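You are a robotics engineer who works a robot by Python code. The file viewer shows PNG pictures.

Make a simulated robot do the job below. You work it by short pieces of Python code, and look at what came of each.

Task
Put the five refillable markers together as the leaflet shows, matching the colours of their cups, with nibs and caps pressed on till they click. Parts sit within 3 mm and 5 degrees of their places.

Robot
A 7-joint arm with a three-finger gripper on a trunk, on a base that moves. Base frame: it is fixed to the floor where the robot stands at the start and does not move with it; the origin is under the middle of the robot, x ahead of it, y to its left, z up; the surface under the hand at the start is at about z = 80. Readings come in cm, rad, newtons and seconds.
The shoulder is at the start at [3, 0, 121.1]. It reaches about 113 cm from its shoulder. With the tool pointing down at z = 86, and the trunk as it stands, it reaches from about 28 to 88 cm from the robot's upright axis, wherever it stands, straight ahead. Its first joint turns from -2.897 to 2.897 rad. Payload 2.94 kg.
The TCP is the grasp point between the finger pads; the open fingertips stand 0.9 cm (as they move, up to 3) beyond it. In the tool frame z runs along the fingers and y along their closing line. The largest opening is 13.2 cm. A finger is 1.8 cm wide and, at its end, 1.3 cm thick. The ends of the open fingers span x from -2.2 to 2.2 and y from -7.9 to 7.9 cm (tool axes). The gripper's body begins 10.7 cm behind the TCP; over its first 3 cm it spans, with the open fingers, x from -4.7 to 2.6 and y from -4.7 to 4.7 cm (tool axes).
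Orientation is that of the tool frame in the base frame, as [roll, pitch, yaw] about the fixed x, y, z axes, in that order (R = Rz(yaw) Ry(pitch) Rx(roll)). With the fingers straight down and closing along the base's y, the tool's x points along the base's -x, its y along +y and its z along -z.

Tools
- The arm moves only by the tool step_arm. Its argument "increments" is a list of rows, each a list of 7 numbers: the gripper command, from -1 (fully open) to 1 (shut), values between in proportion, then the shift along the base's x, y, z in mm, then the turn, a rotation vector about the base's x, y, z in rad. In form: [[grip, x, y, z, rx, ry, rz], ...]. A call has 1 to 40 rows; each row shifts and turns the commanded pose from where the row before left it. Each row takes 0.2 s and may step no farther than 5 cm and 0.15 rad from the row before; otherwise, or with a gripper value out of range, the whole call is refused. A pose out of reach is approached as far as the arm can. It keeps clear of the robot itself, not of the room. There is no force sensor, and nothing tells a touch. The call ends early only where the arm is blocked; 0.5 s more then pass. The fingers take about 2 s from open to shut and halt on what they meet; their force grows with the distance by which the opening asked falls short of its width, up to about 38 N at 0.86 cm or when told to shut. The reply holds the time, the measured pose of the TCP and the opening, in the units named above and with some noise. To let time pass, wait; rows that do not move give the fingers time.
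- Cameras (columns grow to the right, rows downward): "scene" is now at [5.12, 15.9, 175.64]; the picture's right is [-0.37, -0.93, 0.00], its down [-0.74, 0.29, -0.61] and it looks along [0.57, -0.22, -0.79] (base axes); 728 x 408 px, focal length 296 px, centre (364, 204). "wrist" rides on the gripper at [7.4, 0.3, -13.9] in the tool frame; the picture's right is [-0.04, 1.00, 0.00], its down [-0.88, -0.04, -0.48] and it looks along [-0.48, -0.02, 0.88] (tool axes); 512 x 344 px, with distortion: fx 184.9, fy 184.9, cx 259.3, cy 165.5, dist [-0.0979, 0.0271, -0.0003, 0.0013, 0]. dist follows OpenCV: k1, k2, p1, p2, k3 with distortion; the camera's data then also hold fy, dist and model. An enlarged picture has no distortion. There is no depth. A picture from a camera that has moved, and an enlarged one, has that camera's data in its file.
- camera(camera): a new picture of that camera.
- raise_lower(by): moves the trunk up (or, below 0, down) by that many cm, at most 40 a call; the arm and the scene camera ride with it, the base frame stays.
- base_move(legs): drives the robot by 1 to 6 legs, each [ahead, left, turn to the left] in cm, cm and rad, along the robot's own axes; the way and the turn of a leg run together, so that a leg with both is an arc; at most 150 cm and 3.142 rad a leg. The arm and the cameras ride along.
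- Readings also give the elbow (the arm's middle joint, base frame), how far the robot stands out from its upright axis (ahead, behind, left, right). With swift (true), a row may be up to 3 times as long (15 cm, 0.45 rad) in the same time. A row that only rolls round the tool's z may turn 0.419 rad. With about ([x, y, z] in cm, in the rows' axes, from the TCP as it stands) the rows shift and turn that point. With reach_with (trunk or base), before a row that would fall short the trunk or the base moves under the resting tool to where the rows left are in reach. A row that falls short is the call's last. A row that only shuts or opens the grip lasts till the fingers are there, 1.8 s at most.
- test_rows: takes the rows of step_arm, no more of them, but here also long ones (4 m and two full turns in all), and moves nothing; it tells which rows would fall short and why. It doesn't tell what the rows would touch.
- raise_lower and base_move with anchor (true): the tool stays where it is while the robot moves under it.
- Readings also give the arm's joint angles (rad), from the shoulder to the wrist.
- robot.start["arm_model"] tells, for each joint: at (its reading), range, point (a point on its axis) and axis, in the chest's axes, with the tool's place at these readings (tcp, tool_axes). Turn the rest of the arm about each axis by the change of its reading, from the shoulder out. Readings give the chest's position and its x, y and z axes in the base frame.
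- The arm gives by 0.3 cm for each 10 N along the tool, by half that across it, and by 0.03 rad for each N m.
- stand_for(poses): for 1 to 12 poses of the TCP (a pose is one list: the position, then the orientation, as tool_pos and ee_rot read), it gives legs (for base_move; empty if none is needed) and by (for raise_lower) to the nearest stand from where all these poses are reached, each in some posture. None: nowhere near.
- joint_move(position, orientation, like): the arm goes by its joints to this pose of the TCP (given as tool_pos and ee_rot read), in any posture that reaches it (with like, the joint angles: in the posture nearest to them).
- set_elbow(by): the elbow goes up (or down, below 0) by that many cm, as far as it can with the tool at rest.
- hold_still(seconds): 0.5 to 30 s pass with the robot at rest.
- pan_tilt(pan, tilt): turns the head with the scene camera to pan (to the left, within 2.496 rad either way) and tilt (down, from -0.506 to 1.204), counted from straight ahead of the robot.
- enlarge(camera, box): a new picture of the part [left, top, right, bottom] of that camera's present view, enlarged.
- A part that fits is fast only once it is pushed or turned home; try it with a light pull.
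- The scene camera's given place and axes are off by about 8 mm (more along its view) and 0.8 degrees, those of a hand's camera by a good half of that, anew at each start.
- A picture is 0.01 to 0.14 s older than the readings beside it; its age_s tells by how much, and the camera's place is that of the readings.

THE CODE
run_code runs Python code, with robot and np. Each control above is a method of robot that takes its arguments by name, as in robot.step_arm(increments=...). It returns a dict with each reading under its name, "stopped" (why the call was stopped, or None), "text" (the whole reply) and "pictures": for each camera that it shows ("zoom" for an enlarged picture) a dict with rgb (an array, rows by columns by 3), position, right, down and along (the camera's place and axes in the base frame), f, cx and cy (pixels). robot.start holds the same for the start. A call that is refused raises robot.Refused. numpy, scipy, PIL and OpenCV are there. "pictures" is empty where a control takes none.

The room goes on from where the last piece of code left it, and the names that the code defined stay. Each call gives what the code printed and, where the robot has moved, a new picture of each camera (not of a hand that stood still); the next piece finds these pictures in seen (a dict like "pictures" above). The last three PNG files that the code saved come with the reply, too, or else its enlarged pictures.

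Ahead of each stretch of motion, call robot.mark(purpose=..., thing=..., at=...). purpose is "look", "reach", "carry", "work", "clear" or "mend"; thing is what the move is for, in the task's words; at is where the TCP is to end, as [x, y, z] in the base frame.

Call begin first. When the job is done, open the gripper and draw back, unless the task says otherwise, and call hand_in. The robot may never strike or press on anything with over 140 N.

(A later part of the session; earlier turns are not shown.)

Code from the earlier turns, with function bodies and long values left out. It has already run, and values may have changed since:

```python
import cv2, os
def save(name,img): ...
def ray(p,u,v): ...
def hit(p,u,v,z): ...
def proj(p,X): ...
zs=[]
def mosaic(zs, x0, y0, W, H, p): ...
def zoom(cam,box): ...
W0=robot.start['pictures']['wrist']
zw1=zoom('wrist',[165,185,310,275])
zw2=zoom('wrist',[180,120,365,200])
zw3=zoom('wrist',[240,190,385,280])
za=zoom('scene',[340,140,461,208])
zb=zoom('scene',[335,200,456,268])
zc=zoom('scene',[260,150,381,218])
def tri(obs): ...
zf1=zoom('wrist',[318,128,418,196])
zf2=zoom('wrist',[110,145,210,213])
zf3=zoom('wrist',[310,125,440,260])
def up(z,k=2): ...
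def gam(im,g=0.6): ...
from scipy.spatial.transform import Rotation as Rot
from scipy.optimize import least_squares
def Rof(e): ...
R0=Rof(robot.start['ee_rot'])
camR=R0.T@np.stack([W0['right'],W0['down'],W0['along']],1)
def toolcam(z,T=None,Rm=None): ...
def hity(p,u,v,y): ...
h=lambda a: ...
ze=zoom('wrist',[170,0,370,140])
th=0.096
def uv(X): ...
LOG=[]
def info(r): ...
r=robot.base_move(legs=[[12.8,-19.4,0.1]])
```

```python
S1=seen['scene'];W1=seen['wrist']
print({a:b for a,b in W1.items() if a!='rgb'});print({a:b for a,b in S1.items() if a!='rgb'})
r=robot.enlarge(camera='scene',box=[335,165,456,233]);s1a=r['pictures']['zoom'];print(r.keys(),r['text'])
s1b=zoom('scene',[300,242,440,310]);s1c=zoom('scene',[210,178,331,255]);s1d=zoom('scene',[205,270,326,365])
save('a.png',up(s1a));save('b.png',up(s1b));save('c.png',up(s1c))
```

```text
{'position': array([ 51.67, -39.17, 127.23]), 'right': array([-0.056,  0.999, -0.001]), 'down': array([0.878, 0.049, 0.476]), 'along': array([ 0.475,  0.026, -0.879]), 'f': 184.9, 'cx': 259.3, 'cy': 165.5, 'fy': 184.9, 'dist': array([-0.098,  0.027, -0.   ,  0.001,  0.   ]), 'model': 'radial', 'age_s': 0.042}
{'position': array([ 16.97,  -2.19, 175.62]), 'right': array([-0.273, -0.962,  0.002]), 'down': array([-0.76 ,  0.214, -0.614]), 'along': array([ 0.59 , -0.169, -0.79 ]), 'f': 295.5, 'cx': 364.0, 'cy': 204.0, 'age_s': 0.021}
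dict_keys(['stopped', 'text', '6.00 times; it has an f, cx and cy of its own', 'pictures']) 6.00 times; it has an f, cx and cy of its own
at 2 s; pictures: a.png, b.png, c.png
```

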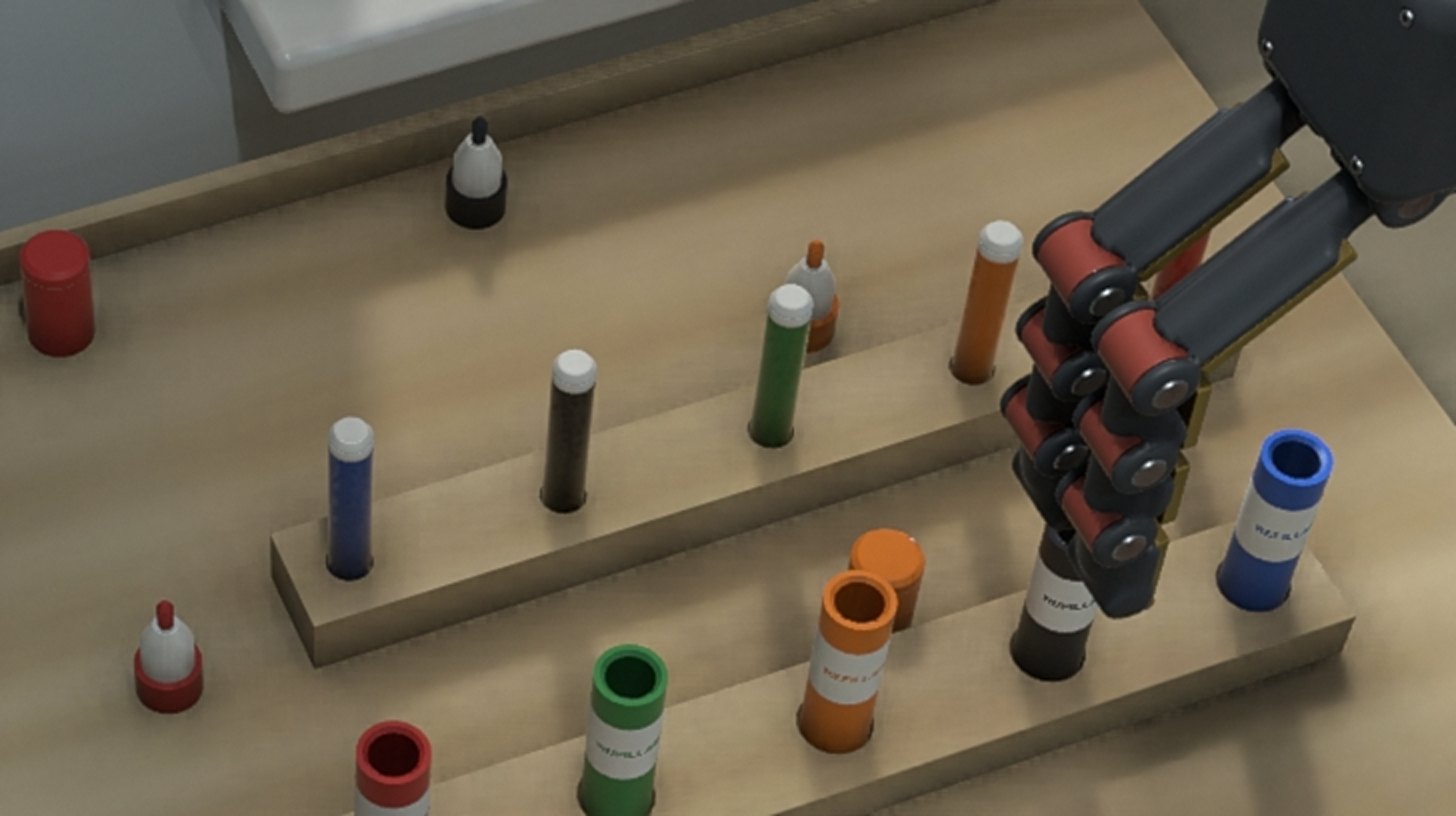

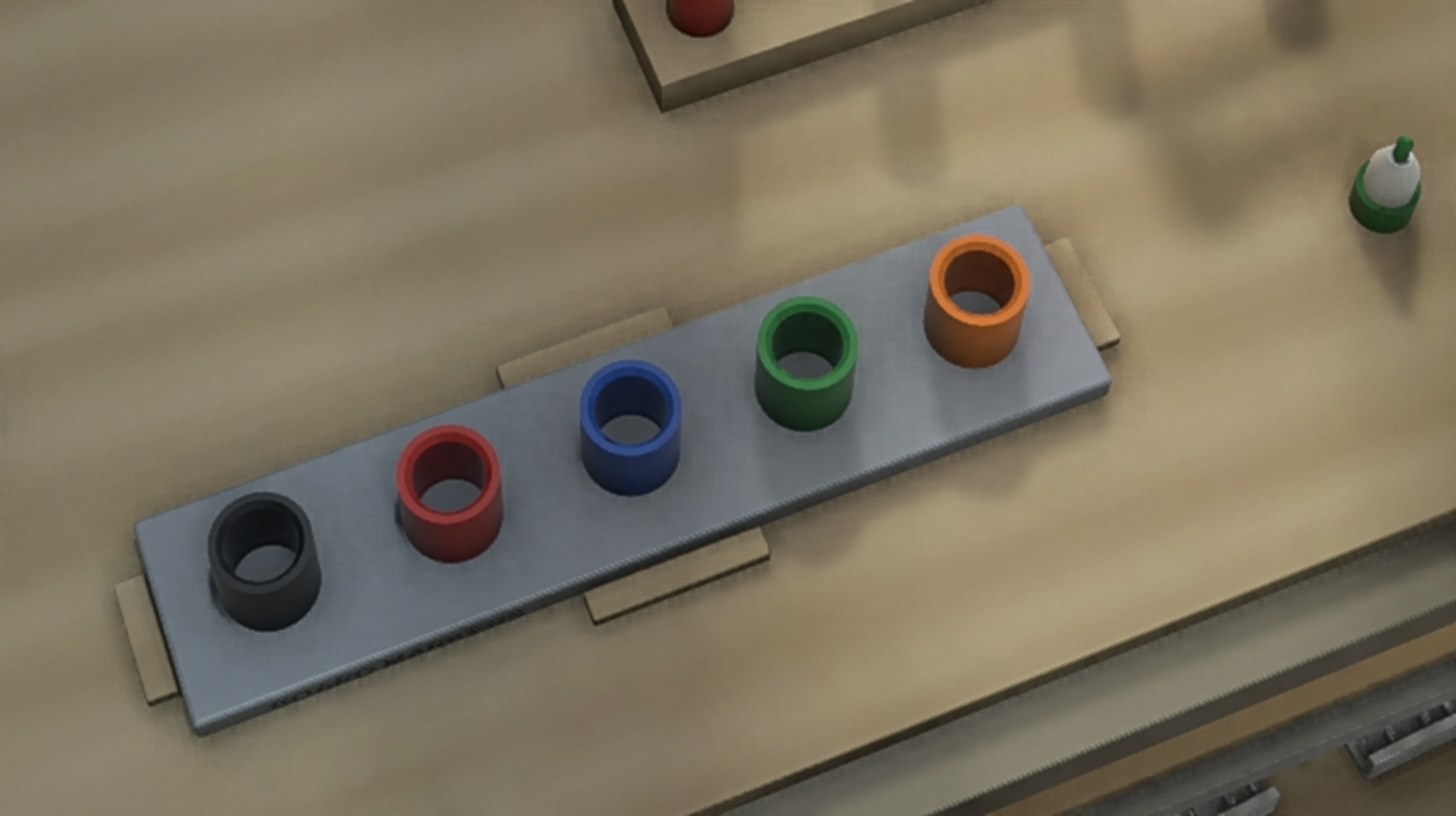

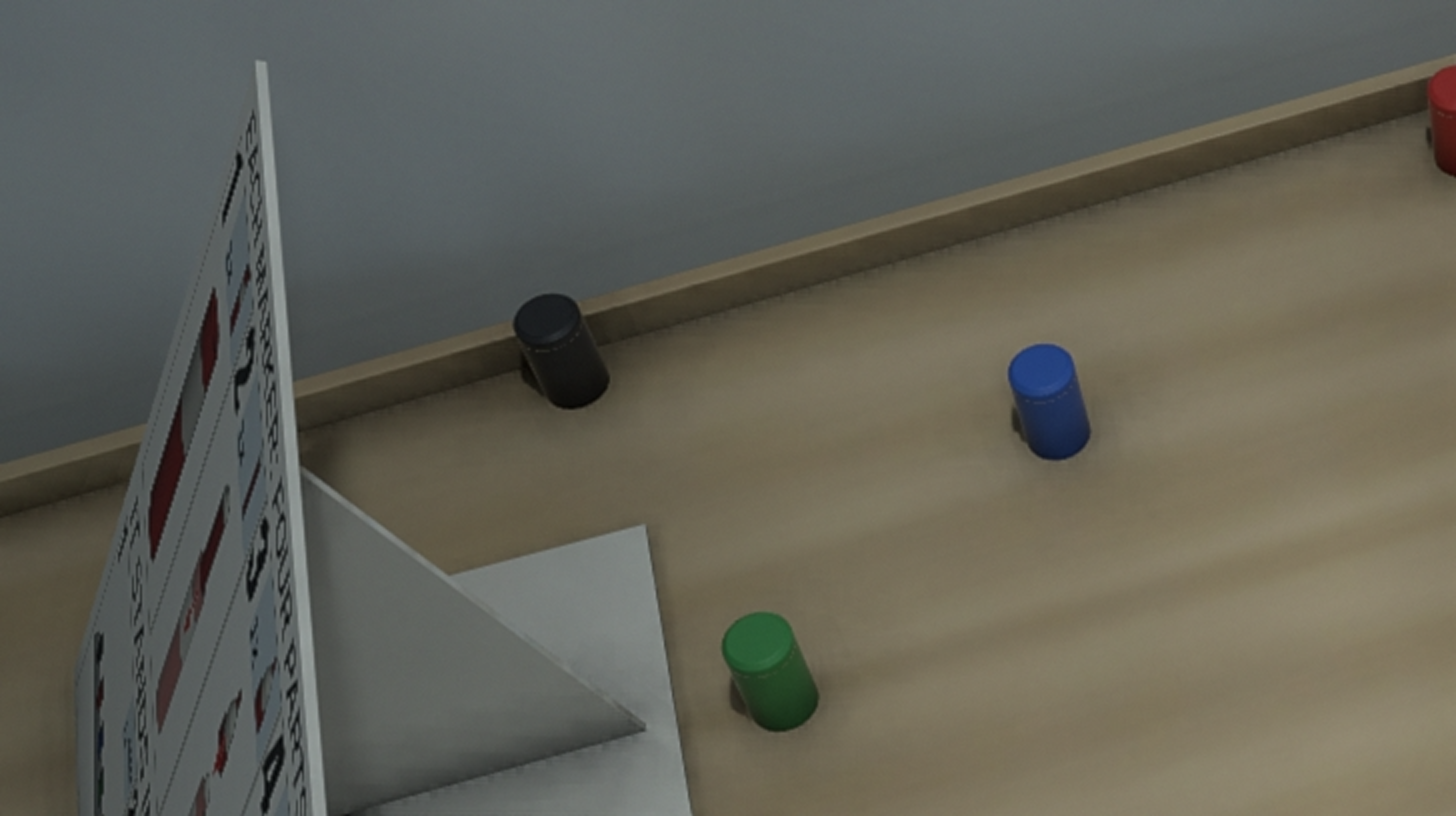

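```python
w1a=zoom('wrist',[198,140,310,218]);w1b=zoom('wrist',[295,75,445,140]);w1c=zoom('wrist',[240,170,345,240]);w1d=zoom('wrist',[215,80,300,130])
save('a.png',gam(up(w1a),.8));save('b.png',gam(up(w1b),.8));save('c.png',gam(up(w1c),.8))
for z in (w1a,w1b,w1c,w1d): print({a:b for a,b in z.items() if a!='rgb'})
```

```text
{'position': array([ 51.67, -39.17, 127.23]), 'right': array([-0.056,  0.999, -0.001]), 'down': array([0.878, 0.049, 0.476]), 'along': array([ 0.475,  0.026, -0.879]), 'f': 804.3, 'cx': 280.1, 'cy': 112.5, 'age_s': 0.042}
{'position': array([ 51.67, -39.17, 127.23]), 'right': array([-0.056,  0.999, -0.001]), 'down': array([0.878, 0.049, 0.476]), 'along': array([ 0.475,  0.026, -0.879]), 'f': 570.0, 'cx': -110.5, 'cy': 364.0, 'age_s': 0.042}
{'position': array([ 51.67, -39.17, 127.23]), 'right': array([-0.056,  0.999, -0.001]), 'down': array([0.878, 0.049, 0.476]), 'along': array([ 0.475,  0.026, -0.879]), 'f': 874.4, 'cx': 93.1, 'cy': -20.4, 'age_s': 0.042}
{'position': array([ 51.67, -39.17, 127.23]), 'right': array([-0.056,  0.999, -0.001]), 'down': array([0.878, 0.049, 0.476]), 'along': array([ 0.475,  0.026, -0.879]), 'f': 1085.8, 'cx': 267.5, 'cy': 534.9, 'age_s': 0.042}
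at 2 s; pictures: a.png, b.png, c.png
```

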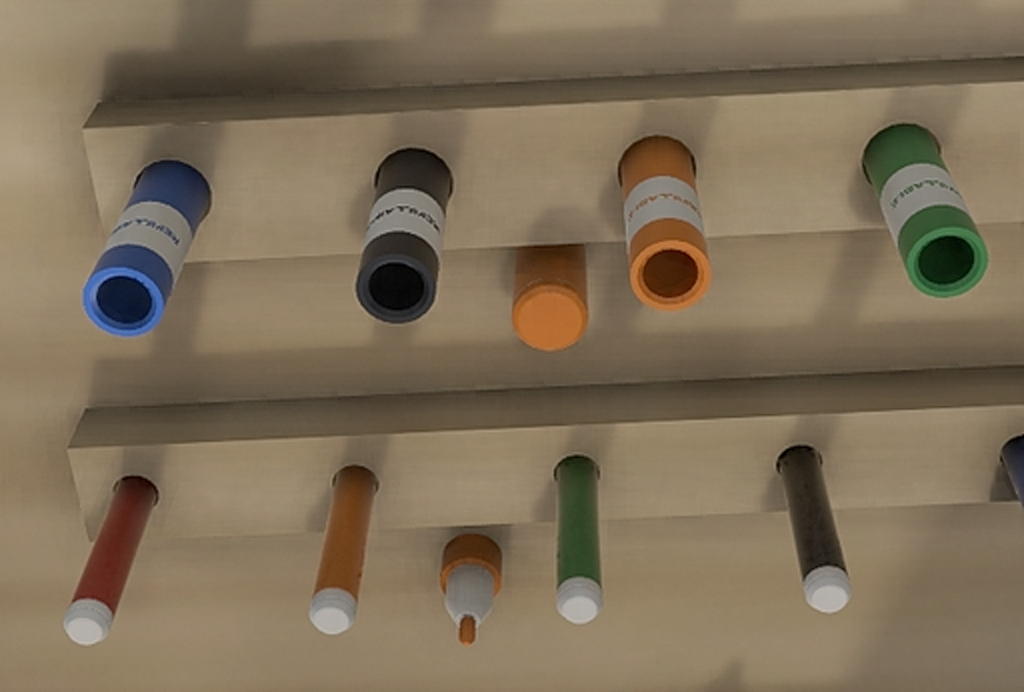

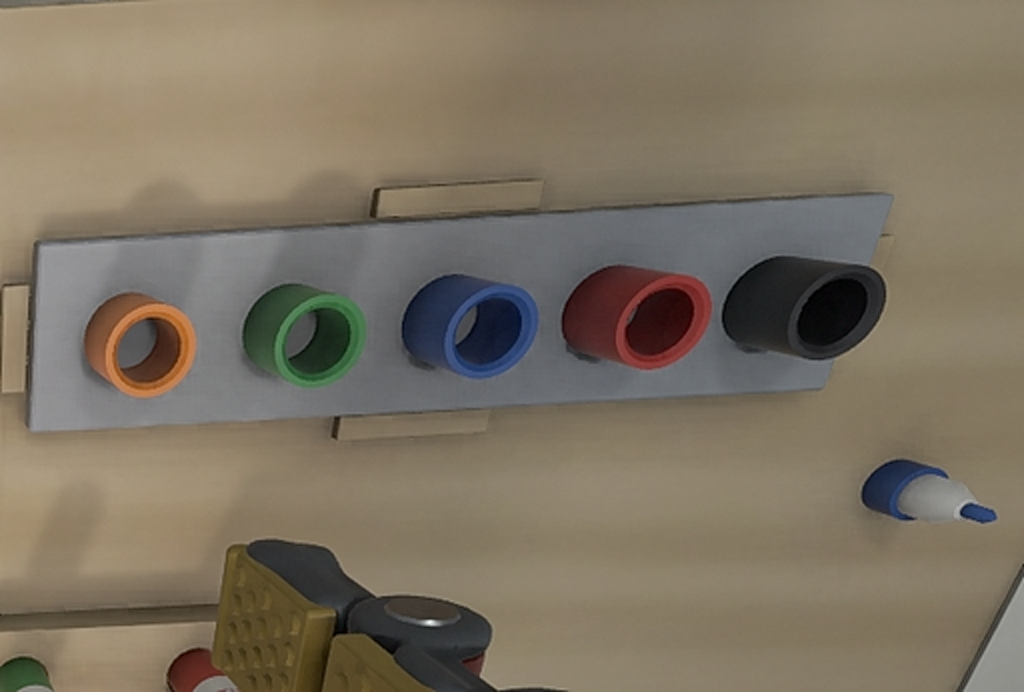

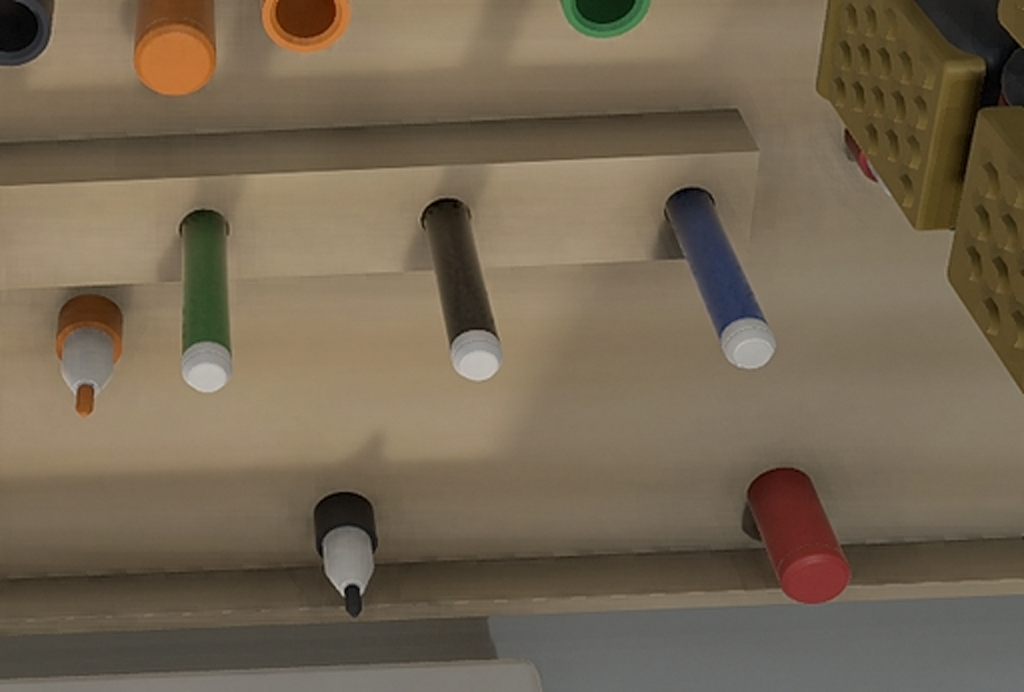

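```python
def two(z,d): return [(k,z,u/2,v/2) for k,(u,v) in d.items()]
def one(z,d): return [(k,z,u+.5,v+.5) for k,(u,v) in d.items()]
OBS={'S0':one(za,{'b_red':(275,293),'b_green':(375,254),'b_orange':(471,216),'b_black':(564,179),'r_blue':(234,162),'r_black':(329,128),'r_green':(421,93),'r_orange':(511,61),'r_red':(597,30),'n_red':(153,250),'n_orange':(420,79),'n_black':(260,38),'c_red':(75,107),'rackR_FL':(217,258)})
 +one(zb,{'n_green':(673,26),'cup_orange':(468,106),'cup_green':(386,142),'cup_blue':(301,179),'cup_red':(213,218),'cup_black':(121,258),'pl_FR':(536,155),'pl_BL':(47,269)})
 +one(zc,{'c_blue':(363,196),'c_black':(96,193),'c_green':(240,337),'foot':(160,296)})+one(zs[0],{'leaf_far':(204,36)})+one(zs[1],{'n_blue':(596,215),'leaf_near':(419,342)}),
'W0':one(zw1,{'b_red':(408,113),'b_green':(317,124),'b_orange':(227,135),'b_black':(138,145),'b_blue':(52,156),'r_blue':(387,216),'r_black':(304,226),'r_green':(222,234),'r_orange':(141,243),'r_red':(62,251),'n_red':(451,159),'n_orange':(202,231),'c_red':(446,262)})
 +one(zw2,{'n_green':(59,204),'cup_orange':(216,187),'cup_green':(278,179),'cup_blue':(342,170),'pl_FR':(177,145)})+one(zw3,{'c_blue':(352,174)}),
'S1':two(s1a,{'b_red':(393,751),'b_green':(629,676),'b_orange':(859,600),'b_blue':(1295,459),'r_blue':(351,434),'r_black':(574,365),'r_green':(791,300),'r_orange':(1001,237),'c_red':(55,255),'c_orange':(887,557),'n_red':(165,606),'n_black':(480,123),'n_orange':(816,246),'rackR_FL':(312,626),'rackR_FLb':(316,665),'rackB_FR':(1354,617)})
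 +two(s1b,{'cup_black':(263,541),'cup_red':(449,475),'cup_blue':(631,410),'cup_green':(807,345),'cup_orange':(979,285),'pl_BL':(135,524),'pl_FL':(197,727),'pl_FR':(1110,379),'pl_BR':(1018,206),'n_green':(1405,142)})
 +two(s1c,{'leaf_far':(257,62),'c_black':(548,320),'c_blue':(1042,369),'c_green':(759,641),'foot':(645,525)}),
'W1':two(w1a,{'b_blue':(124,300),'b_black':(397,286),'b_orange':(670,274),'b_green':(947,261),'c_orange':(550,319),'r_red':(87,628),'r_orange':(332,617),'r_green':(580,607),'r_black':(828,597),'n_orange':(467,639),'rackB_FR':(83,128)})
 +two(w1b,{'cup_orange':(150,349),'cup_green':(320,340),'cup_blue':(491,331),'cup_red':(663,322),'cup_black':(837,313),'pl_FR':(37,243),'pl_BR':(28,431),'pl_FL':(892,196),'pl_BL':(822,389),'n_blue':(993,516)})
 +two(w1c,{'r_blue':(751,351),'c_red':(815,578),'n_black':(354,612),'rackR_FL':(758,152),'rackR_FLb':(738,110)})}
def camRm(p):
    M=np.stack([p['right'],p['down'],p['along']],1);U,_,Vt=np.linalg.svd(M);return U@Vt
def adj(p,m,n=None):
    # m: mount error in the camera's axes (3 shift, 3 turn); n: pose error in base axes
    M=camRm(p);pos=np.array(p['position'])+M@m[:3];M=M@Rot.from_rotvec(m[3:]).as_matrix()
    if n is not None: pos=pos+n[:3];M=Rot.from_rotvec(n[3:]).as_matrix()@M
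    q=dict(p);q['position']=pos;q['right'],q['down'],q['along']=M.T;return q
names=sorted({o[0] for v in OBS.values() for o in v if sum(1 for w in OBS.values() for oo in w if oo[0]==o[0])>1})
X0=np.array([tri([(o[1],o[2],o[3]) for v in OBS.values() for o in v if o[0]==n])[0] for n in names])
views=list(OBS)
def res(x):
    ms,mw=x[:6],x[6:12];N=x[12:12+6*len(views)].reshape(-1,6);X=x[12+6*len(views):].reshape(-1,3);out=[]
    for i,vw in enumerate(views):
        cache={}
        for n,p,u,v in OBS[vw]:
            if n not in names: continue
            if id(p) not in cache: cache[id(p)]=adj(p,ms if vw[0]=='S' else mw,N[i])
            out+=list((proj(cache[id(p)],X[names.index(n)])[0]-[u,v])/0.7)
    out+=list(ms/np.array([.6,.6,1,.01,.01,.01]))+list(mw/np.array([.35,.35,.5,.006,.006,.006]))
    out+=list((N/np.array([.1,.1,.1,.0015,.0015,.0015])).ravel())
    return np.array(out)
sol=least_squares(res,np.r_[np.zeros(12+6*len(views)),X0.ravel()],loss='soft_l1')
x=sol.x;MS,MW=x[:6],x[6:12];print('ms',MS,'mw',MW,'mw in tool',camR@MW[:3]);print(x[12:36].reshape(-1,6));print(np.sqrt(np.mean(sol.fun**2)))
PT=dict(zip(names,x[36:].reshape(-1,3)))
for n in names: print(n,PT[n])
```

```text
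ms [ 0.745  0.025  0.983  0.008  0.001 -0.009] mw [ 0.164  0.004 -0.173  0.002  0.     0.003] mw in tool [ 0.072  0.168 -0.154]
[[-0.068  0.035  0.028  0.    -0.     0.   ]
 [ 0.046  0.002 -0.009  0.    -0.    -0.001]
 [ 0.074 -0.045 -0.035 -0.     0.    -0.   ]
 [-0.05   0.006  0.015 -0.     0.     0.   ]]
0.6347741876043969
b_black [ 73.687 -42.201  90.055]
b_blue [ 74.432 -49.531  90.18 ]
b_green [ 72.273 -27.461  89.818]
b_orange [ 73.041 -34.867  89.886]
b_red [ 71.625 -20.106  89.671]
c_black [94.792 18.612 84.72 ]
c_blue [87.527  1.703 85.247]
c_green [78.943 12.36  84.901]
c_orange [ 77.206 -37.913  85.66 ]
c_red [ 96.505 -15.419  85.53 ]
cup_black [55.649 -1.796 85.544]
cup_blue [ 56.866 -13.67   85.59 ]
cup_green [ 57.491 -19.588  85.613]
cup_orange [ 58.104 -25.495  85.597]
cup_red [56.251 -7.736 85.549]
foot [87.424 16.503 81.16 ]
leaf_far [ 86.972  20.768 107.475]
n_black [ 98.205 -30.834  86.079]
n_blue [62.383  7.633 85.581]
n_green [ 59.244 -40.778  85.477]
n_orange [ 89.859 -40.112  85.999]
n_red [ 81.252 -15.56   85.666]
pl_BL [58.675  1.973 82.142]
pl_BR [ 61.999 -28.551  82.103]
pl_FL [51.921  1.215 82.126]
pl_FR [ 55.178 -29.285  82.293]
r_black [ 83.452 -29.284  90.525]
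r_blue [ 82.642 -21.897  90.501]
r_green [ 84.125 -36.638  90.663]
r_orange [ 84.753 -43.979  90.819]
r_red [ 85.38  -51.242  90.964]
rackB_FR [ 72.38  -52.102  83.823]
rackR_FL [ 80.695 -20.13   83.67 ]
rackR_FLb [ 80.52  -20.22   81.706]
at 2 s; pictures: none, as the robot has not moved
```

```python
CMD={'p':np.array([58.87,-38.96,113.2]),'R':Rof([np.pi,0,np.pi+0.0996]),'g':-1.0}
def Rdown(yaw=0.1): return Rof([np.pi,0,np.pi+yaw])
def gof(w): return float(np.clip(1-w/6.61,-1,1))
def plan(wps,R=None,g=None,step=3.0,rstep=0.1,n=None,blend=0.0,gspan=(0,1),rspan=(0,1),start=None):
    # rows along a rounded polyline through wps, with gentle start and end
    st=start or CMD
    P=[st['p']]+[np.array(w,float) for w in wps]
    pts=[P[0]]
    for i in range(1,len(P)-1):
        a,b,c=P[i-1],P[i],P[i+1];la=np.linalg.norm(b-a);lc=np.linalg.norm(c-b)
        ra=min(blend,la*(0.5 if i>1 else 0.7));rc=min(blend,lc*(0.5 if i<len(P)-2 else 0.7))
        if blend>0 and la>1e-6 and lc>1e-6:
            s=b+(a-b)/la*ra;e=b+(c-b)/lc*rc
            pts+=[(1-t)**2*s+2*t*(1-t)*b+t*t*e for t in np.linspace(0,1,12)]
        else: pts.append(b)
    pts.append(P[-1]);pts=np.array(pts)
    s=np.r_[0,np.cumsum(np.linalg.norm(np.diff(pts,axis=0),axis=1))];Lt=s[-1]
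    R=st['R'] if R is None else R;g=st['g'] if g is None else g
    rv=Rot.from_matrix(R@st['R'].T).as_rotvec()
    if n is None: n=int(max(1,np.ceil(1.25*Lt/step),np.ceil(1.25*np.linalg.norm(rv)/rstep/(rspan[1]-rspan[0]))))
    t=np.linspace(0,1,n+1);e=0.5*t+0.5*(3*t*t-2*t**3)
    Q=np.stack([np.interp(e*Lt,s,pts[:,k]) for k in range(3)],1) if Lt>0 else np.repeat(pts[:1],n+1,0)
    er=np.clip((e-rspan[0])/(rspan[1]-rspan[0]),0,1);eg=np.clip((t-gspan[0])/max(1e-6,gspan[1]-gspan[0]),0,1)
    rows=[[float(st['g']+(g-st['g'])*eg[i+1])]+list(map(float,(Q[i+1]-Q[i])*10))+list(map(float,rv*(er[i+1]-er[i]))) for i in range(n)]
    return rows,{'p':P[-1].copy(),'R':R,'g':g}
def run(rows,end,quiet=False):
    r=robot.step_arm(increments=rows);CMD.update(end);r['cmd']=dict(CMD);LOG.append(r)
    if not quiet or r['stopped']:
        eR=Rot.from_matrix(Rof(r['ee_rot'])@CMD['R'].T).as_rotvec()
        print('t',r['time'],'cmd',CMD['p'],'err',np.array(r['tool_pos'])-CMD['p'],'rot',eR,'open',r['opening'],'stopped',r['stopped'])
    return r
def go(wps,quiet=False,**k):
    return run(*plan(wps,**k),quiet=quiet)
tgt=np.array([74.4,-49.6,97.5])
robot.mark(purpose='reach',thing='blue barrel',at=[74.4,-49.6,90.5])
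r=go([tgt],g=gof(4.6),gspan=(0,0.3))
print(r['text']);print(r['pictures'].keys())
```

```text
t 5.1 cmd [ 74.4 -49.6  97.5] err [ 0.18 -0.14  0.07] rot [-0.001  0.001 -0.001] open 4.62 stopped None
time: 5.1
tool_pos: [74.58, -49.74, 97.57]
ee_rot: [-3.141, -0.001, -3.043]
opening: 4.62
joint angles: [0.595, 0.553, 0.389, 1.381, -0.002, 0.813, -0.593]
elbow: [44.9, -33.76, 150.01]
joints allow a turn about the tool's z of: [3.491, -2.269]
trunk travel left (down, up): [-27.5, 26.5]
robot x, y, heading: [13.54, -18.84, 0.099]
stands out: [64.2, 29.6, 27.0, 43.2]
chest position: [14.29, -19.1, 120.92]
chest axes: [[0.9951, 0.0991, -0.0049], [-0.0991, 0.9951, 0.002], [0.005, -0.0015, 1.0]]
head pan, tilt: [-0.375, 0.909]
dict_keys([])
at 5 s; pictures: scene, wrist
```

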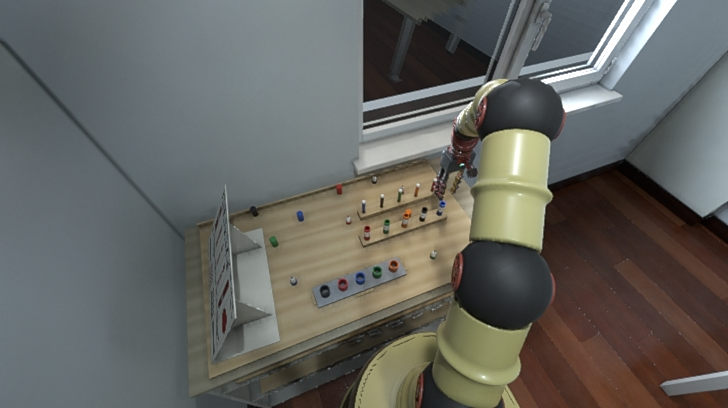

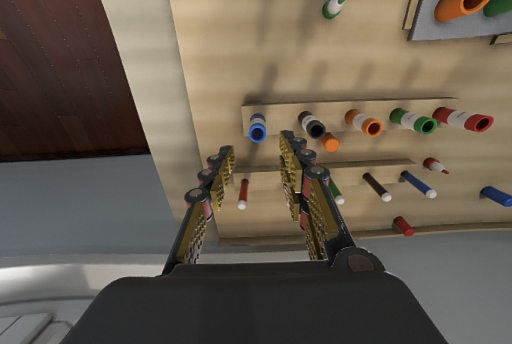

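```python
S2=seen['scene'];W2=seen['wrist']
r=robot.camera(camera='wrist');print(r['text']);print({a:b for a,b in r['pictures']['wrist'].items() if a!='rgb'})
print(W2['position'],W2['right'],W2['down'])
w2a=zoom('wrist',[200,100,330,200]);w2b=zoom('wrist',[290,95,420,185]);w2c=zoom('wrist',[400,95,511,215]);w2d=zoom('wrist',[225,165,405,225]);w2e=zoom('wrist',[218,106,303,163])
s2a=zoom('scene',[380,165,501,233])
save('a.png',gam(up(w2a),.7));save('b.png',gam(up(w2e),.7));save('c.png',up(s2a))
```

```text
taken
{'position': array([ 67.38, -50.11, 111.49]), 'right': array([-0.054,  0.999, -0.002]), 'down': array([0.879, 0.049, 0.474]), 'along': array([ 0.474,  0.024, -0.88 ]), 'f': 184.9, 'cx': 259.3, 'cy': 165.5, 'fy': 184.9, 'dist': array([-0.098,  0.027, -0.   ,  0.001,  0.   ]), 'model': 'radial', 'age_s': 0.048}
[ 67.38 -50.11 111.49] [-0.054  0.999 -0.002] [0.879 0.049 0.474]
at 5 s; pictures: a.png, b.png, c.png
```

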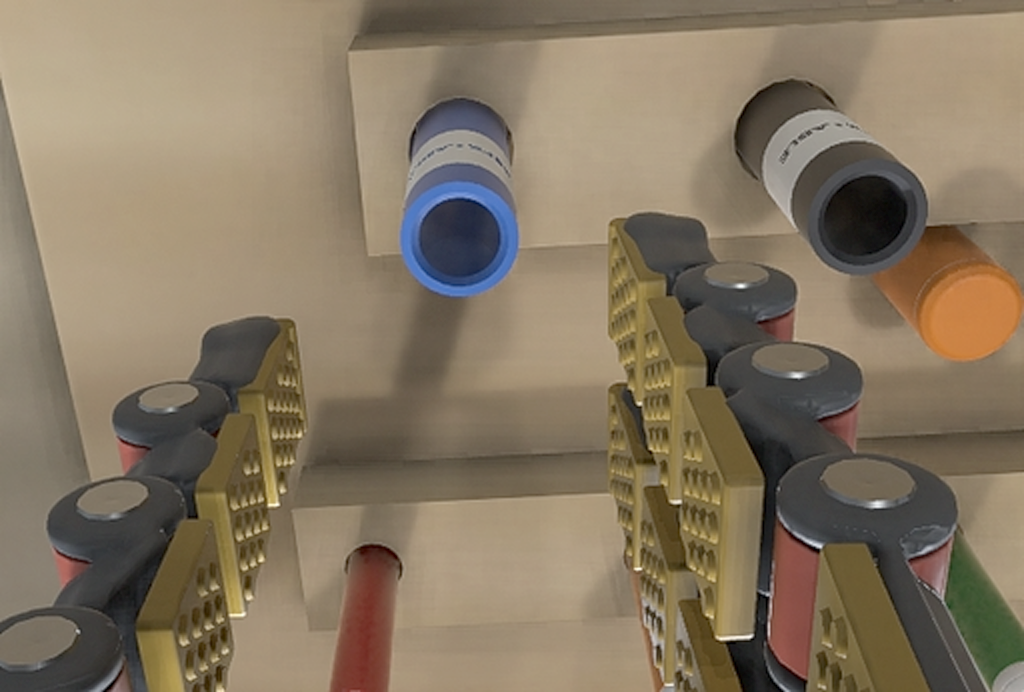

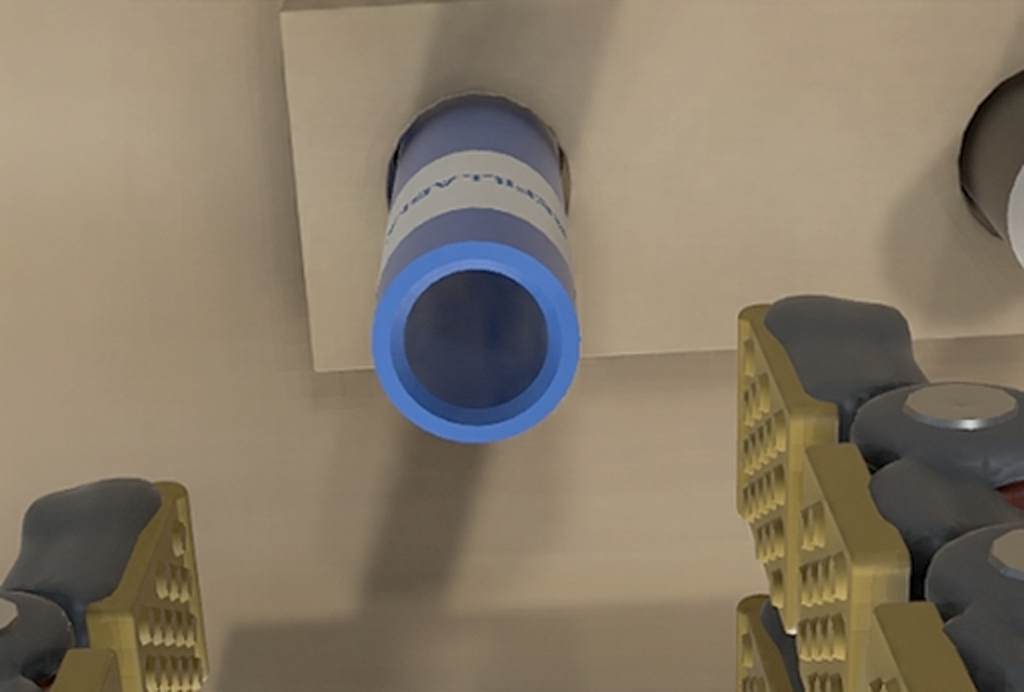

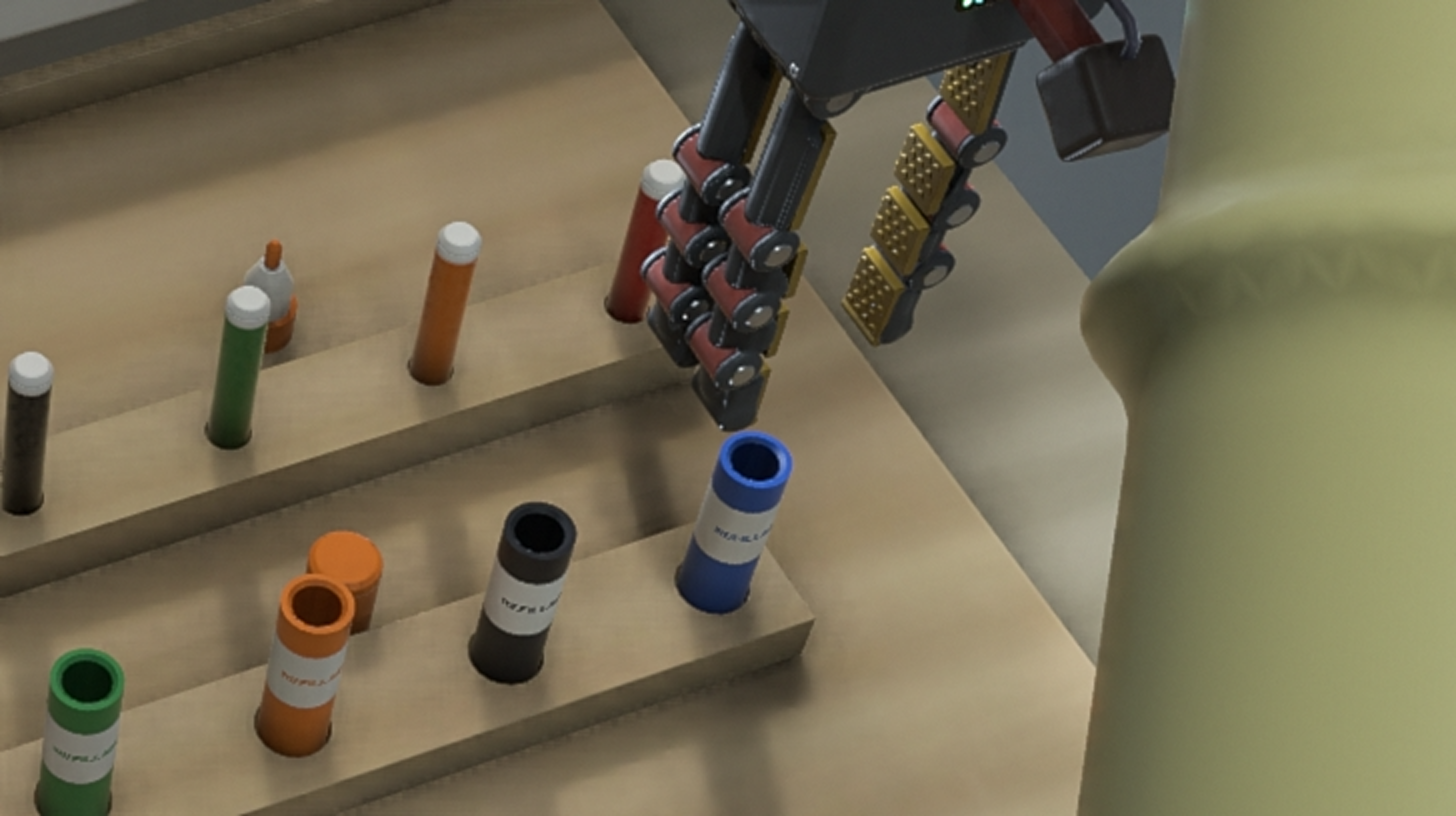

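```python
save('a.png',gam(up(w2b),.7));save('b.png',gam(up(w2c),.7));save('c.png',gam(up(w2d),.7))
R2=Rof(LOG[-1]['ee_rot']);p2=np.array(LOG[-1]['tool_pos'])
print(R2.T@(W2['position']-p2),'\n',(R2.T@camRm(W2)).T)
R1=Rof(LOG[0]['ee_rot']);p1=np.array(LOG[0]['tool_pos'])
print(R1.T@(W1['position']-p1),'\n',(R1.T@camRm(W1)).T)
```

```text
[  7.215   0.332 -13.913] 
 [[-0.044  0.999  0.001]
 [-0.879 -0.038 -0.475]
 [-0.475 -0.022  0.88 ]]
[  7.137   0.469 -13.996] 
 [[-0.044  0.999 -0.002]
 [-0.88  -0.04  -0.474]
 [-0.474 -0.019  0.881]]
at 5 s; pictures: a.png, b.png, c.png
```

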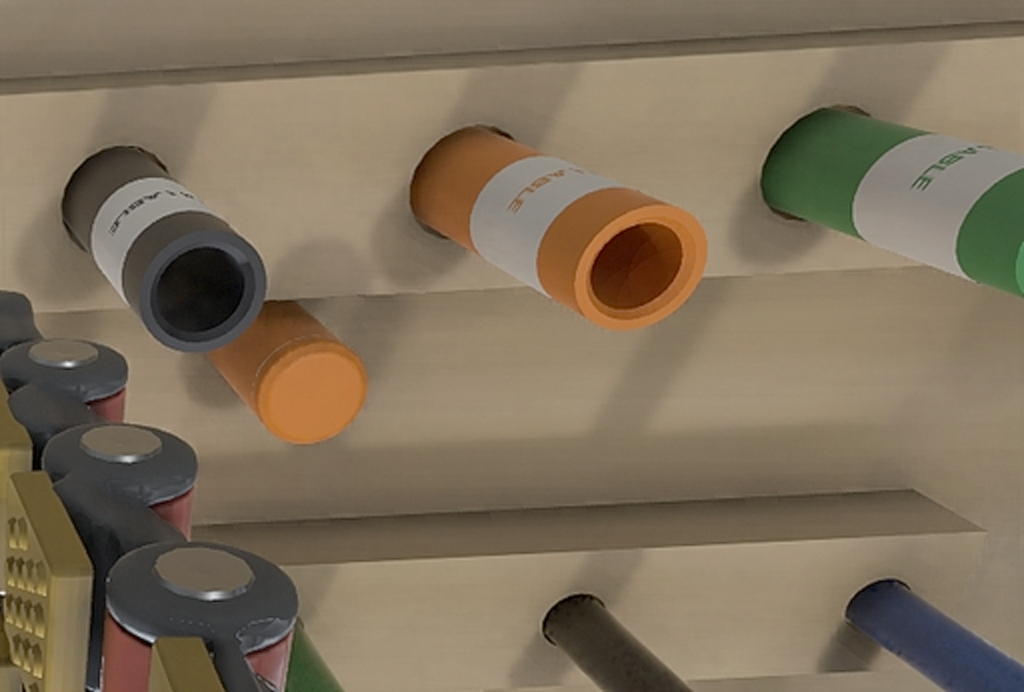

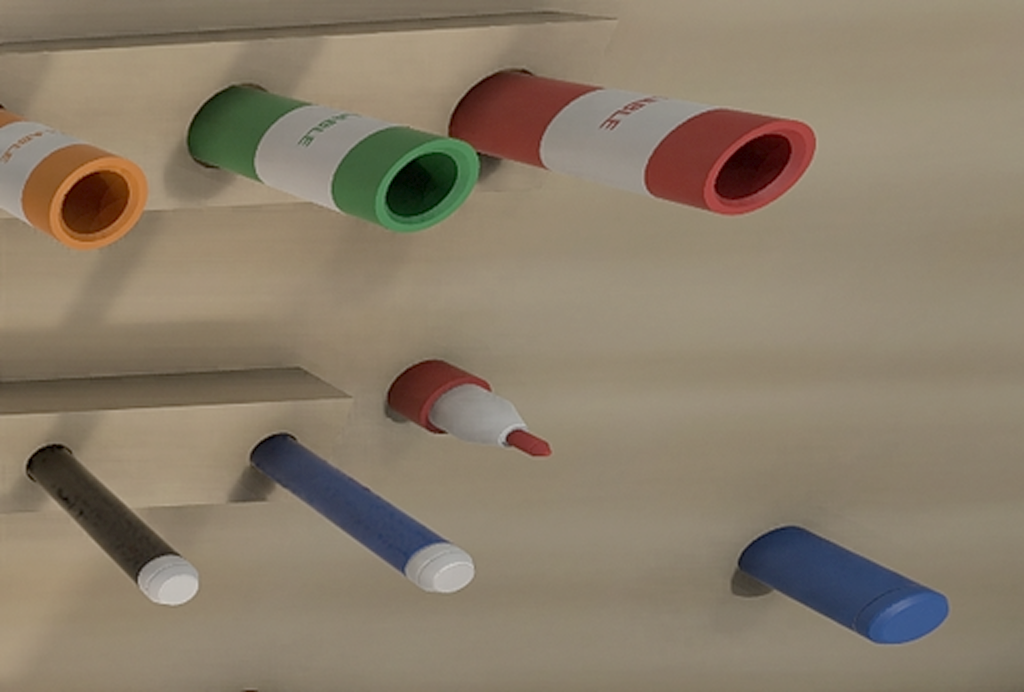

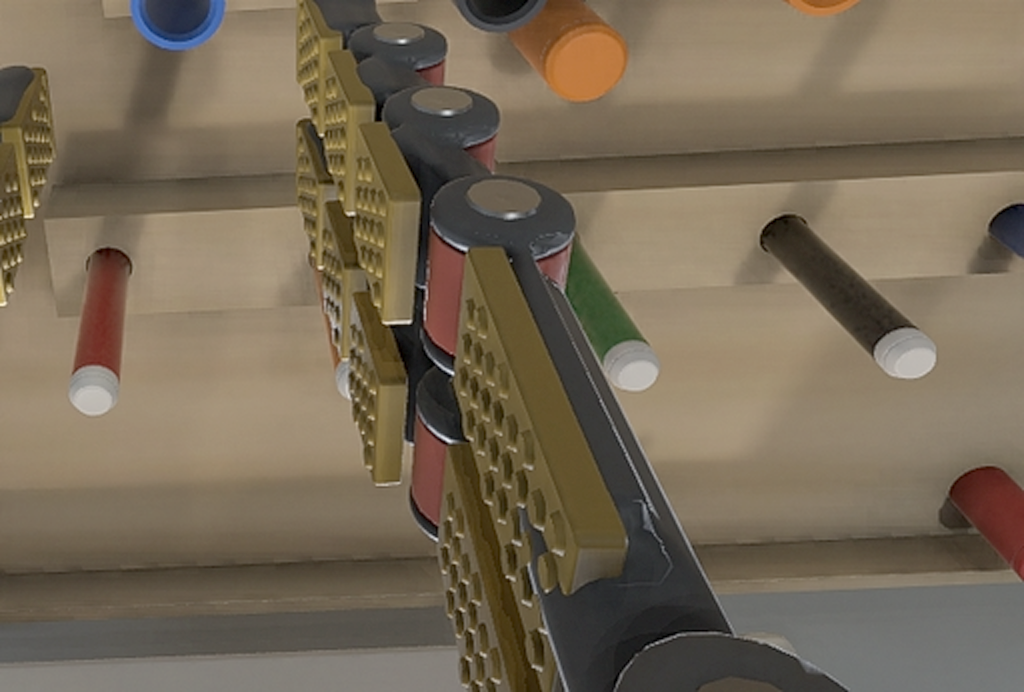

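```python
camT=np.array([7.21,0.40,-13.975]);camR=Rot.from_matrix([R0.T@camRm(W0),R1.T@camRm(W1),R2.T@camRm(W2)]).mean().as_matrix()
OBS['W2']=two(w2e,{'b_blue':(476.5,341.5)})+two(w2a,{'rackB_FR':(349,51),'rackR_FR':(293,508)})+two(w2b,{'b_black':(202.5,290),'b_orange':(641,267),'c_orange':(314,397),'rackR_FL':(984,532),'rackR_FLb':(913,490)})+two(w2c,{'b_green':(427,185),'b_red':(760,166),'r_black':(177,588),'r_blue':(453,574),'c_blue':(909,619),'n_red':(548,451)})+two(w2d,{'r_red':(93,400),'r_green':(638,374)})
OBS['W1']+=two(w1a,{'rackR_FR':(68,449)})
FO=[] # (picture,u,v,side,open,kind,index)
for z,s,w,L in [(zf1,1,13.22,[('d',2,421,201),('d',1,636,351)]),(zf3,1,13.22,[('d',0,697,308)]),(zf2,-1,13.22,[('d',2,498,264),('d',1,298,452)]),
  (w2a,1,4.62,[('d',2,736,274),('d',1,790,358),('d',0,868,480)]),(w2a,-1,4.62,[('d',2,168,396),('d',1,112,497),('d',0,35,640)])]:
    FO+=[(z,u/2,v/2,s,w,k,i) for k,i,u,v in L]
# pad corners: (x centre, side of x, z index)
for z,s,w,xc,L in [(zf1,1,13.22,1.3,[(1,0,127,104),(-1,0,101,283),(-1,1,212,397),(1,1,249,205),(1,2,286,240),(-1,2,247,432),(-1,3,371,572),(1,3,418,350)]),
  (zf1,1,13.22,-1.3,[(1,0,91,354),(-1,0,69,507),(-1,1,167,645),(1,1,196,482)]),
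  (zf2,-1,13.22,0,[(1,0,777,127),(-1,0,817,288),(-1,1,710,421),(1,1,663,250),(1,2,625,294),(-1,2,680,467),(-1,3,569,618),(1,3,500,428)]),
  (w2e,1,4.62,1.3,[(1,0,740,309),(-1,0,738,508),(-1,1,787,632),(1,1,790,412)]),(w2e,1,4.62,-1.3,[(1,0,738,600)]),(w2e,-1,4.62,0,[(1,0,186,485),(-1,0,208,672)])]:
    FO+=[(z,u/2,v/2,s,w,'p',(xc,sx,iz)) for sx,iz,u,v in L]
def fres(mw,q):
    d=q[0:3];zk=q[3:6];dz=q[6];xf=q[7];hw=q[8];zp=q[9:13];dy=q[13];out=[]
    for z,u,v,s,w,k,i in FO:
        c=adj(toolcam(z,camT,camR),mw);sh=dz if w<10 else 0
        X=[xf+(1.3 if s>0 else 0),s*(w/2+d[i]),zk[i]+sh] if k=='d' else [i[0]+i[1]*hw,s*(w/2+dy),zp[i[2]]+sh]
        out+=list((proj(c,X)[0]-[u,v])/(1.0 if k=='d' else 2.0))
    return np.r_[out,(zp[0]-0.88)/0.04,dy/0.1]
q0=np.array([1,1,1,-7,-4.5,-2,2,1,.85,.9,-1.7,-2.3,-4.3,0])
names=sorted({o[0] for v in OBS.values() for o in v if sum(1 for w in OBS.values() for oo in w if oo[0]==o[0])>1})
X0=np.array([tri([(o[1],o[2],o[3]) for v in OBS.values() for o in v if o[0]==n])[0] for n in names])
views=list(OBS);nv=12+6*len(views)
def res2(x):
    q=x[-14:];xx=x[:-14];X=xx[nv:].reshape(-1,3);out=[]
    for pre in ('b_','r_','c_','cup_','n_','pl_'):
        zz=np.array([X[i,2] for i,n in enumerate(names) if n.startswith(pre)]);out+=list((zz-zz.mean())/0.015)
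    return np.r_[res(xx),out,fres(xx[6:12],q)]
sol=least_squares(res2,np.r_[np.zeros(nv),X0.ravel(),q0],loss='soft_l1')
x=sol.x;MS,MW=x[:6],x[6:12];print('ms',MS,'mw',MW[:3],MW[3:]*1000,'cam in tool',camT+camR@MW[:3]);N=x[12:nv].reshape(-1,6);print(np.c_[N[:,:3],N[:,3:]*1000]);print(np.sqrt(np.mean(sol.fun**2)))
print('finger',x[-14:]);print(fres(MW,x[-14:]).round(1))
PT=dict(zip(names,x[nv:-14].reshape(-1,3)))
for n in names: print(n,PT[n])
```

```text
ms [ 0.9   -0.14   0.534  0.001 -0.    -0.01 ] mw [ 0.124 -0.153 -0.402] [13.043  3.135  4.373] cam in tool [  7.53    0.539 -14.256]
[[-0.078  0.01   0.042  0.012 -0.38   0.107]
 [ 0.011 -0.031  0.047  0.737 -1.35  -0.609]
 [ 0.084 -0.02  -0.044 -0.147  0.383  0.021]
 [-0.011 -0.009  0.004 -2.168 -0.303  0.553]
 [-0.003  0.055 -0.051  0.62   0.018 -0.634]]
0.746992962408303
finger [ 1.403  1.339  1.28  -7.05  -4.447 -1.831  2.119  0.931  0.863  0.881 -1.606 -2.295 -4.233  0.039]
[ 0.  -0.7  0.5 -0.  -0.1 -0.2 -0.1  0.   0.2 -0.9  0.1  0.3  0.2  0.7  0.   0.1  0.4  0.5  0.6  0.7 -0.   0.1  1.6 -0.3  1.9 -2.1 -0.2 -0.1 -0.7 -0.2 -0.5
 -0.4 -0.4  1.4 -2.7  0.5 -1.3  1.   1.5  0.4  1.7 -0.6 -0.3  1.1 -0.2  1.1 -2.2 -0.  -1.9 -1.6  0.7  0.2 -0.7  0.4 -0.2 -0.2  0.2  0.3  1.4  1.1  0.7  1.2
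  0.7 -0.7  0.9 -0.8 -2.7 -0.3 -2.7 -0.3  0.8 -0.3 -1.  -0.5 -0.9 -1.2  0.   0.4]
b_black [ 73.399 -42.297  89.433]
b_blue [ 74.211 -49.731  89.434]
b_green [ 71.824 -27.404  89.431]
b_orange [ 72.625 -34.854  89.434]
b_red [ 71.033 -19.98   89.434]
c_black [93.728 18.815 84.939]
c_blue [86.954  1.909 84.938]
c_green [78.137 12.577 84.939]
c_orange [ 76.909 -37.914  84.944]
c_red [ 96.144 -15.278  84.939]
cup_black [55.012 -1.622 85.412]
cup_blue [ 56.252 -13.538  85.412]
cup_green [ 56.887 -19.48   85.411]
cup_orange [ 57.5   -25.407  85.41 ]
cup_red [55.621 -7.589 85.411]
foot [86.702 16.758 81.007]
leaf_far [ 86.37   20.953 107.414]
n_black [ 97.902 -30.781  85.422]
n_blue [61.769  7.823 85.423]
n_green [ 58.566 -40.636  85.422]
n_orange [ 89.486 -40.104  85.421]
n_red [ 80.636 -15.378  85.426]
pl_BL [58.008  2.162 81.986]
pl_BR [ 61.338 -28.47   81.985]
pl_FL [51.231  1.416 81.988]
pl_FR [ 54.579 -29.226  81.987]
r_black [ 83.084 -29.239  90.036]
r_blue [ 82.246 -21.805  90.039]
r_green [ 83.86  -36.66   90.039]
r_orange [ 84.62  -44.103  90.04 ]
r_red [ 85.444 -51.539  90.038]
rackB_FR [ 72.088 -52.327  83.002]
rackR_FL [ 80.206 -20.016  83.222]
rackR_FLb [ 80.123 -20.101  81.036]
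rackR_FR [ 83.564 -53.653  83.56 ]
at 5 s; pictures: none, as the robot has not moved
```

```python
from scipy.ndimage import map_coordinates, gaussian_filter
def tool_of(p):
    R=camRm(p)@camR.T;return np.array(p['position'])-R@camT,R
def cal(p): return adj(p,MW)
def calT(p): return adj(toolcam(p,camT,camR),MW)
def basis(a):
    a=a/np.linalg.norm(a);e1=np.cross([0,1,0],a);e1/=np.linalg.norm(e1);return e1,np.cross(a,e1),a
def contour(cam,A,a,items):
    # A: point on the axis (h=0), a: axis (up). items: ('c',h,r,mode[,n]) circle, ('s',h0,h1,r0,r1) silhouette
    e1,e2,a=basis(np.array(a,float));A=np.array(A,float);o=np.array(cam['position'])-A
    ox,oy=o@e1,o@e2;phi=np.arctan2(oy,ox);D=np.hypot(ox,oy);P=[];T=[];I=[]
    for j,it in enumerate(items):
        if it[0]=='c':
            _,hh,r,mode=it[:4];al=np.arccos(min(1,r/D))
            t={'all':np.linspace(0,2*np.pi,72,endpoint=False),'front':np.linspace(-al*.92,al*.92,36),'back':np.linspace(al,2*np.pi-al,44),'far':np.linspace(np.pi-1.1,np.pi+1.1,26)}[mode]+phi
            P.append(A+hh*a+r*(np.outer(np.cos(t),e1)+np.outer(np.sin(t),e2)));T.append(np.outer(-np.sin(t),e1)+np.outer(np.cos(t),e2));I+=[j]*len(t)
        else:
            _,h0,h1,r0,r1=it
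            for sg in (-1,1):
                n=int(np.clip(abs(h1-h0)*8,6,30));hh=np.linspace(h0,h1,n);rr=np.linspace(r0,r1,n);k=(r1-r0)/(h1-h0)
                t=phi+sg*np.arccos(np.clip((r0+k*(o@a-h0))/D,-1,1));d=np.cos(t)*e1+np.sin(t)*e2
                P.append(A+np.outer(hh,a)+np.outer(rr,d));T.append(np.tile(a+k*d,(n,1)));I+=[j]*n
    return np.vstack(P),np.vstack(T),np.array(I)
def fmask(cam,P,tp,tR,w):
    # True where no finger hides the point
    o=tR.T@(np.array(cam['position'])-tp);Q=(P-tp)@tR;d=Q-o;ok=np.ones(len(P),bool);tip=3.05
    for lo,hi in (([0.3,w/2-0.08,-11],[2.3,w/2+1.5,tip]),([0.3,w/2,-11],[2.35,w/2+2.5,1.3]),([-2.3,w/2-0.08,-11],[-0.3,w/2+2.5,tip]),([-1,-w/2-1.5,-11],[1,-w/2+0.08,tip]),([-1,-w/2-2.5,-11],[1.05,-w/2,1.3])):
        t1=(np.array(lo)-o)/d;t2=(np.array(hi)-o)/d
        tn=np.minimum(t1,t2).max(1);tf=np.maximum(t1,t2).min(1);ok&=~((tn<tf)&(tn<1.0))
    return ok
def edges(cam,img,P,T,win,ok=None,thr=2.0):
    U=proj(cam,P);V=proj(cam,P+1e-3*T)-U;V/=np.linalg.norm(V,axis=1)[:,None];Nn=np.c_[-V[:,1],V[:,0]]
    s=np.arange(-win-1,win+1.01,0.5);prof=0
    for tt in (-1.5,0,1.5):
        G=U[:,None,:]+s[None,:,None]*Nn[:,None,:]+tt*V[:,None,:]-0.5
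        prof=prof+np.stack([map_coordinates(img[...,c],[G[...,1],G[...,0]],order=1,mode='nearest') for c in range(3)],-1)/3
    g=np.linalg.norm(prof[:,2:]-prof[:,:-2],axis=-1);ss=s[1:-1]
    gw=g*np.exp(-0.5*(ss/(win*0.9))**2);k=np.clip(gw.argmax(1),1,len(ss)-2);i=np.arange(len(P))
    a,b,c=g[i,k-1],g[i,k],g[i,k+1];off=ss[k]+0.5*np.clip(0.5*(a-c)/np.minimum(a-2*b+c,-1e-6),-1,1)
    good=(b>=a)&(b>=c)&(b>thr)&(U[:,0]>3)&(U[:,1]>3)&(U[:,0]<img.shape[1]-3)&(U[:,1]<img.shape[0]-3)
    if ok is not None: good&=ok
    return U+off[:,None]*Nn,Nn,good,b
def prep(p): return gaussian_filter(255*(p['rgb']/255.)**0.6,(0.7,0.7,0))
def fit(views,model,x0,wins=(8,4,2.5,2),prior=None,thr=2.0,show=None,verbose=True):
    # views: list of (cam,occl) ; model(x)-> list of (A,a,items); occl=(tool pos,tool R,opening) or None
    x=np.array(x0,float);ims=[prep(c) for c,_ in views]
    def cont(c,x):
        L=[contour(c,*m) for m in model(x)];return np.vstack([l[0] for l in L]),np.vstack([l[1] for l in L])
    for win in wins:
        D=[]
        for (c,oc),im in zip(views,ims):
            P,T=cont(c,x);D.append(edges(c,im,P,T,win,None if oc is None else fmask(c,P,*oc),thr))
        def rs(y):
            o=[(((proj(c,cont(c,y)[0])-E)*Nn).sum(1))[g] for (c,_),(E,Nn,g,b) in zip(views,D)]
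            return np.concatenate(o+([prior(y)] if prior else []))
        s=least_squares(rs,x,loss='cauchy',f_scale=max(0.5,win/4),diff_step=None,x_scale='jac');x=s.x
    f=s.fun
    if verbose: print('fit',x,'n',len(f),'med',np.median(abs(f)).round(2),'inl',np.mean(abs(f)<1).round(2))
    if show:
        outs=[]
        for (c,_),(E,Nn,g,b) in zip(views,D):
            im=gam(up(c),.65).clip(0,255).astype(np.uint8).copy();U=proj(c,cont(c,x)[0])
            for u,gg in zip(U,g): cv2.circle(im,(int(round((u[0]*2-.5)*16)),int(round((u[1]*2-.5)*16))),20,(0,255,255) if gg else (255,0,255),-1,cv2.LINE_AA,4)
            outs.append(im)
        Wm=max(o.shape[1] for o in outs)
        save(show,np.vstack([np.pad(o,((0,0),(0,Wm-o.shape[1]),(0,0))) for o in outs]))
    return x
UP=np.array([0,0,1.])
print(tool_of(W2))
c=cal(w2e)
xb=fit([(c,None)],lambda x:[([x[0],x[1],89.434],UP,[('c',0,x[2],'all'),('c',0,x[3],'all')])],[74.21,-49.73,1.05,0.88],show='a.png')
c=cal(w1b)
xc=fit([(c,None)],lambda x:[([x[0]+x[2]*k,x[1]+x[3]*k,85.41],UP,[('c',0,x[4],'all'),('c',0,x[5],'all'),('c',-x[6],x[4],'front')]) for k in range(5)],[57.5,-25.41,-.622,5.95,1.6,1.3,3.4],wins=(3,2,1.5),show='b.png')
```

```text
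(array([ 74.581, -49.825,  97.507]), array([[-0.995, -0.098, -0.001],
       [-0.098,  0.995, -0.002],
       [ 0.001, -0.002, -1.   ]]))
fit [ 74.259 -49.8     1.1     0.794] n 96 med 0.1 inl 0.92
fit [ 57.586 -25.308  -0.634   5.965   1.591   1.341   3.179] n 795 med 0.06 inl 1.0
at 5 s; pictures: a.png, b.png
```

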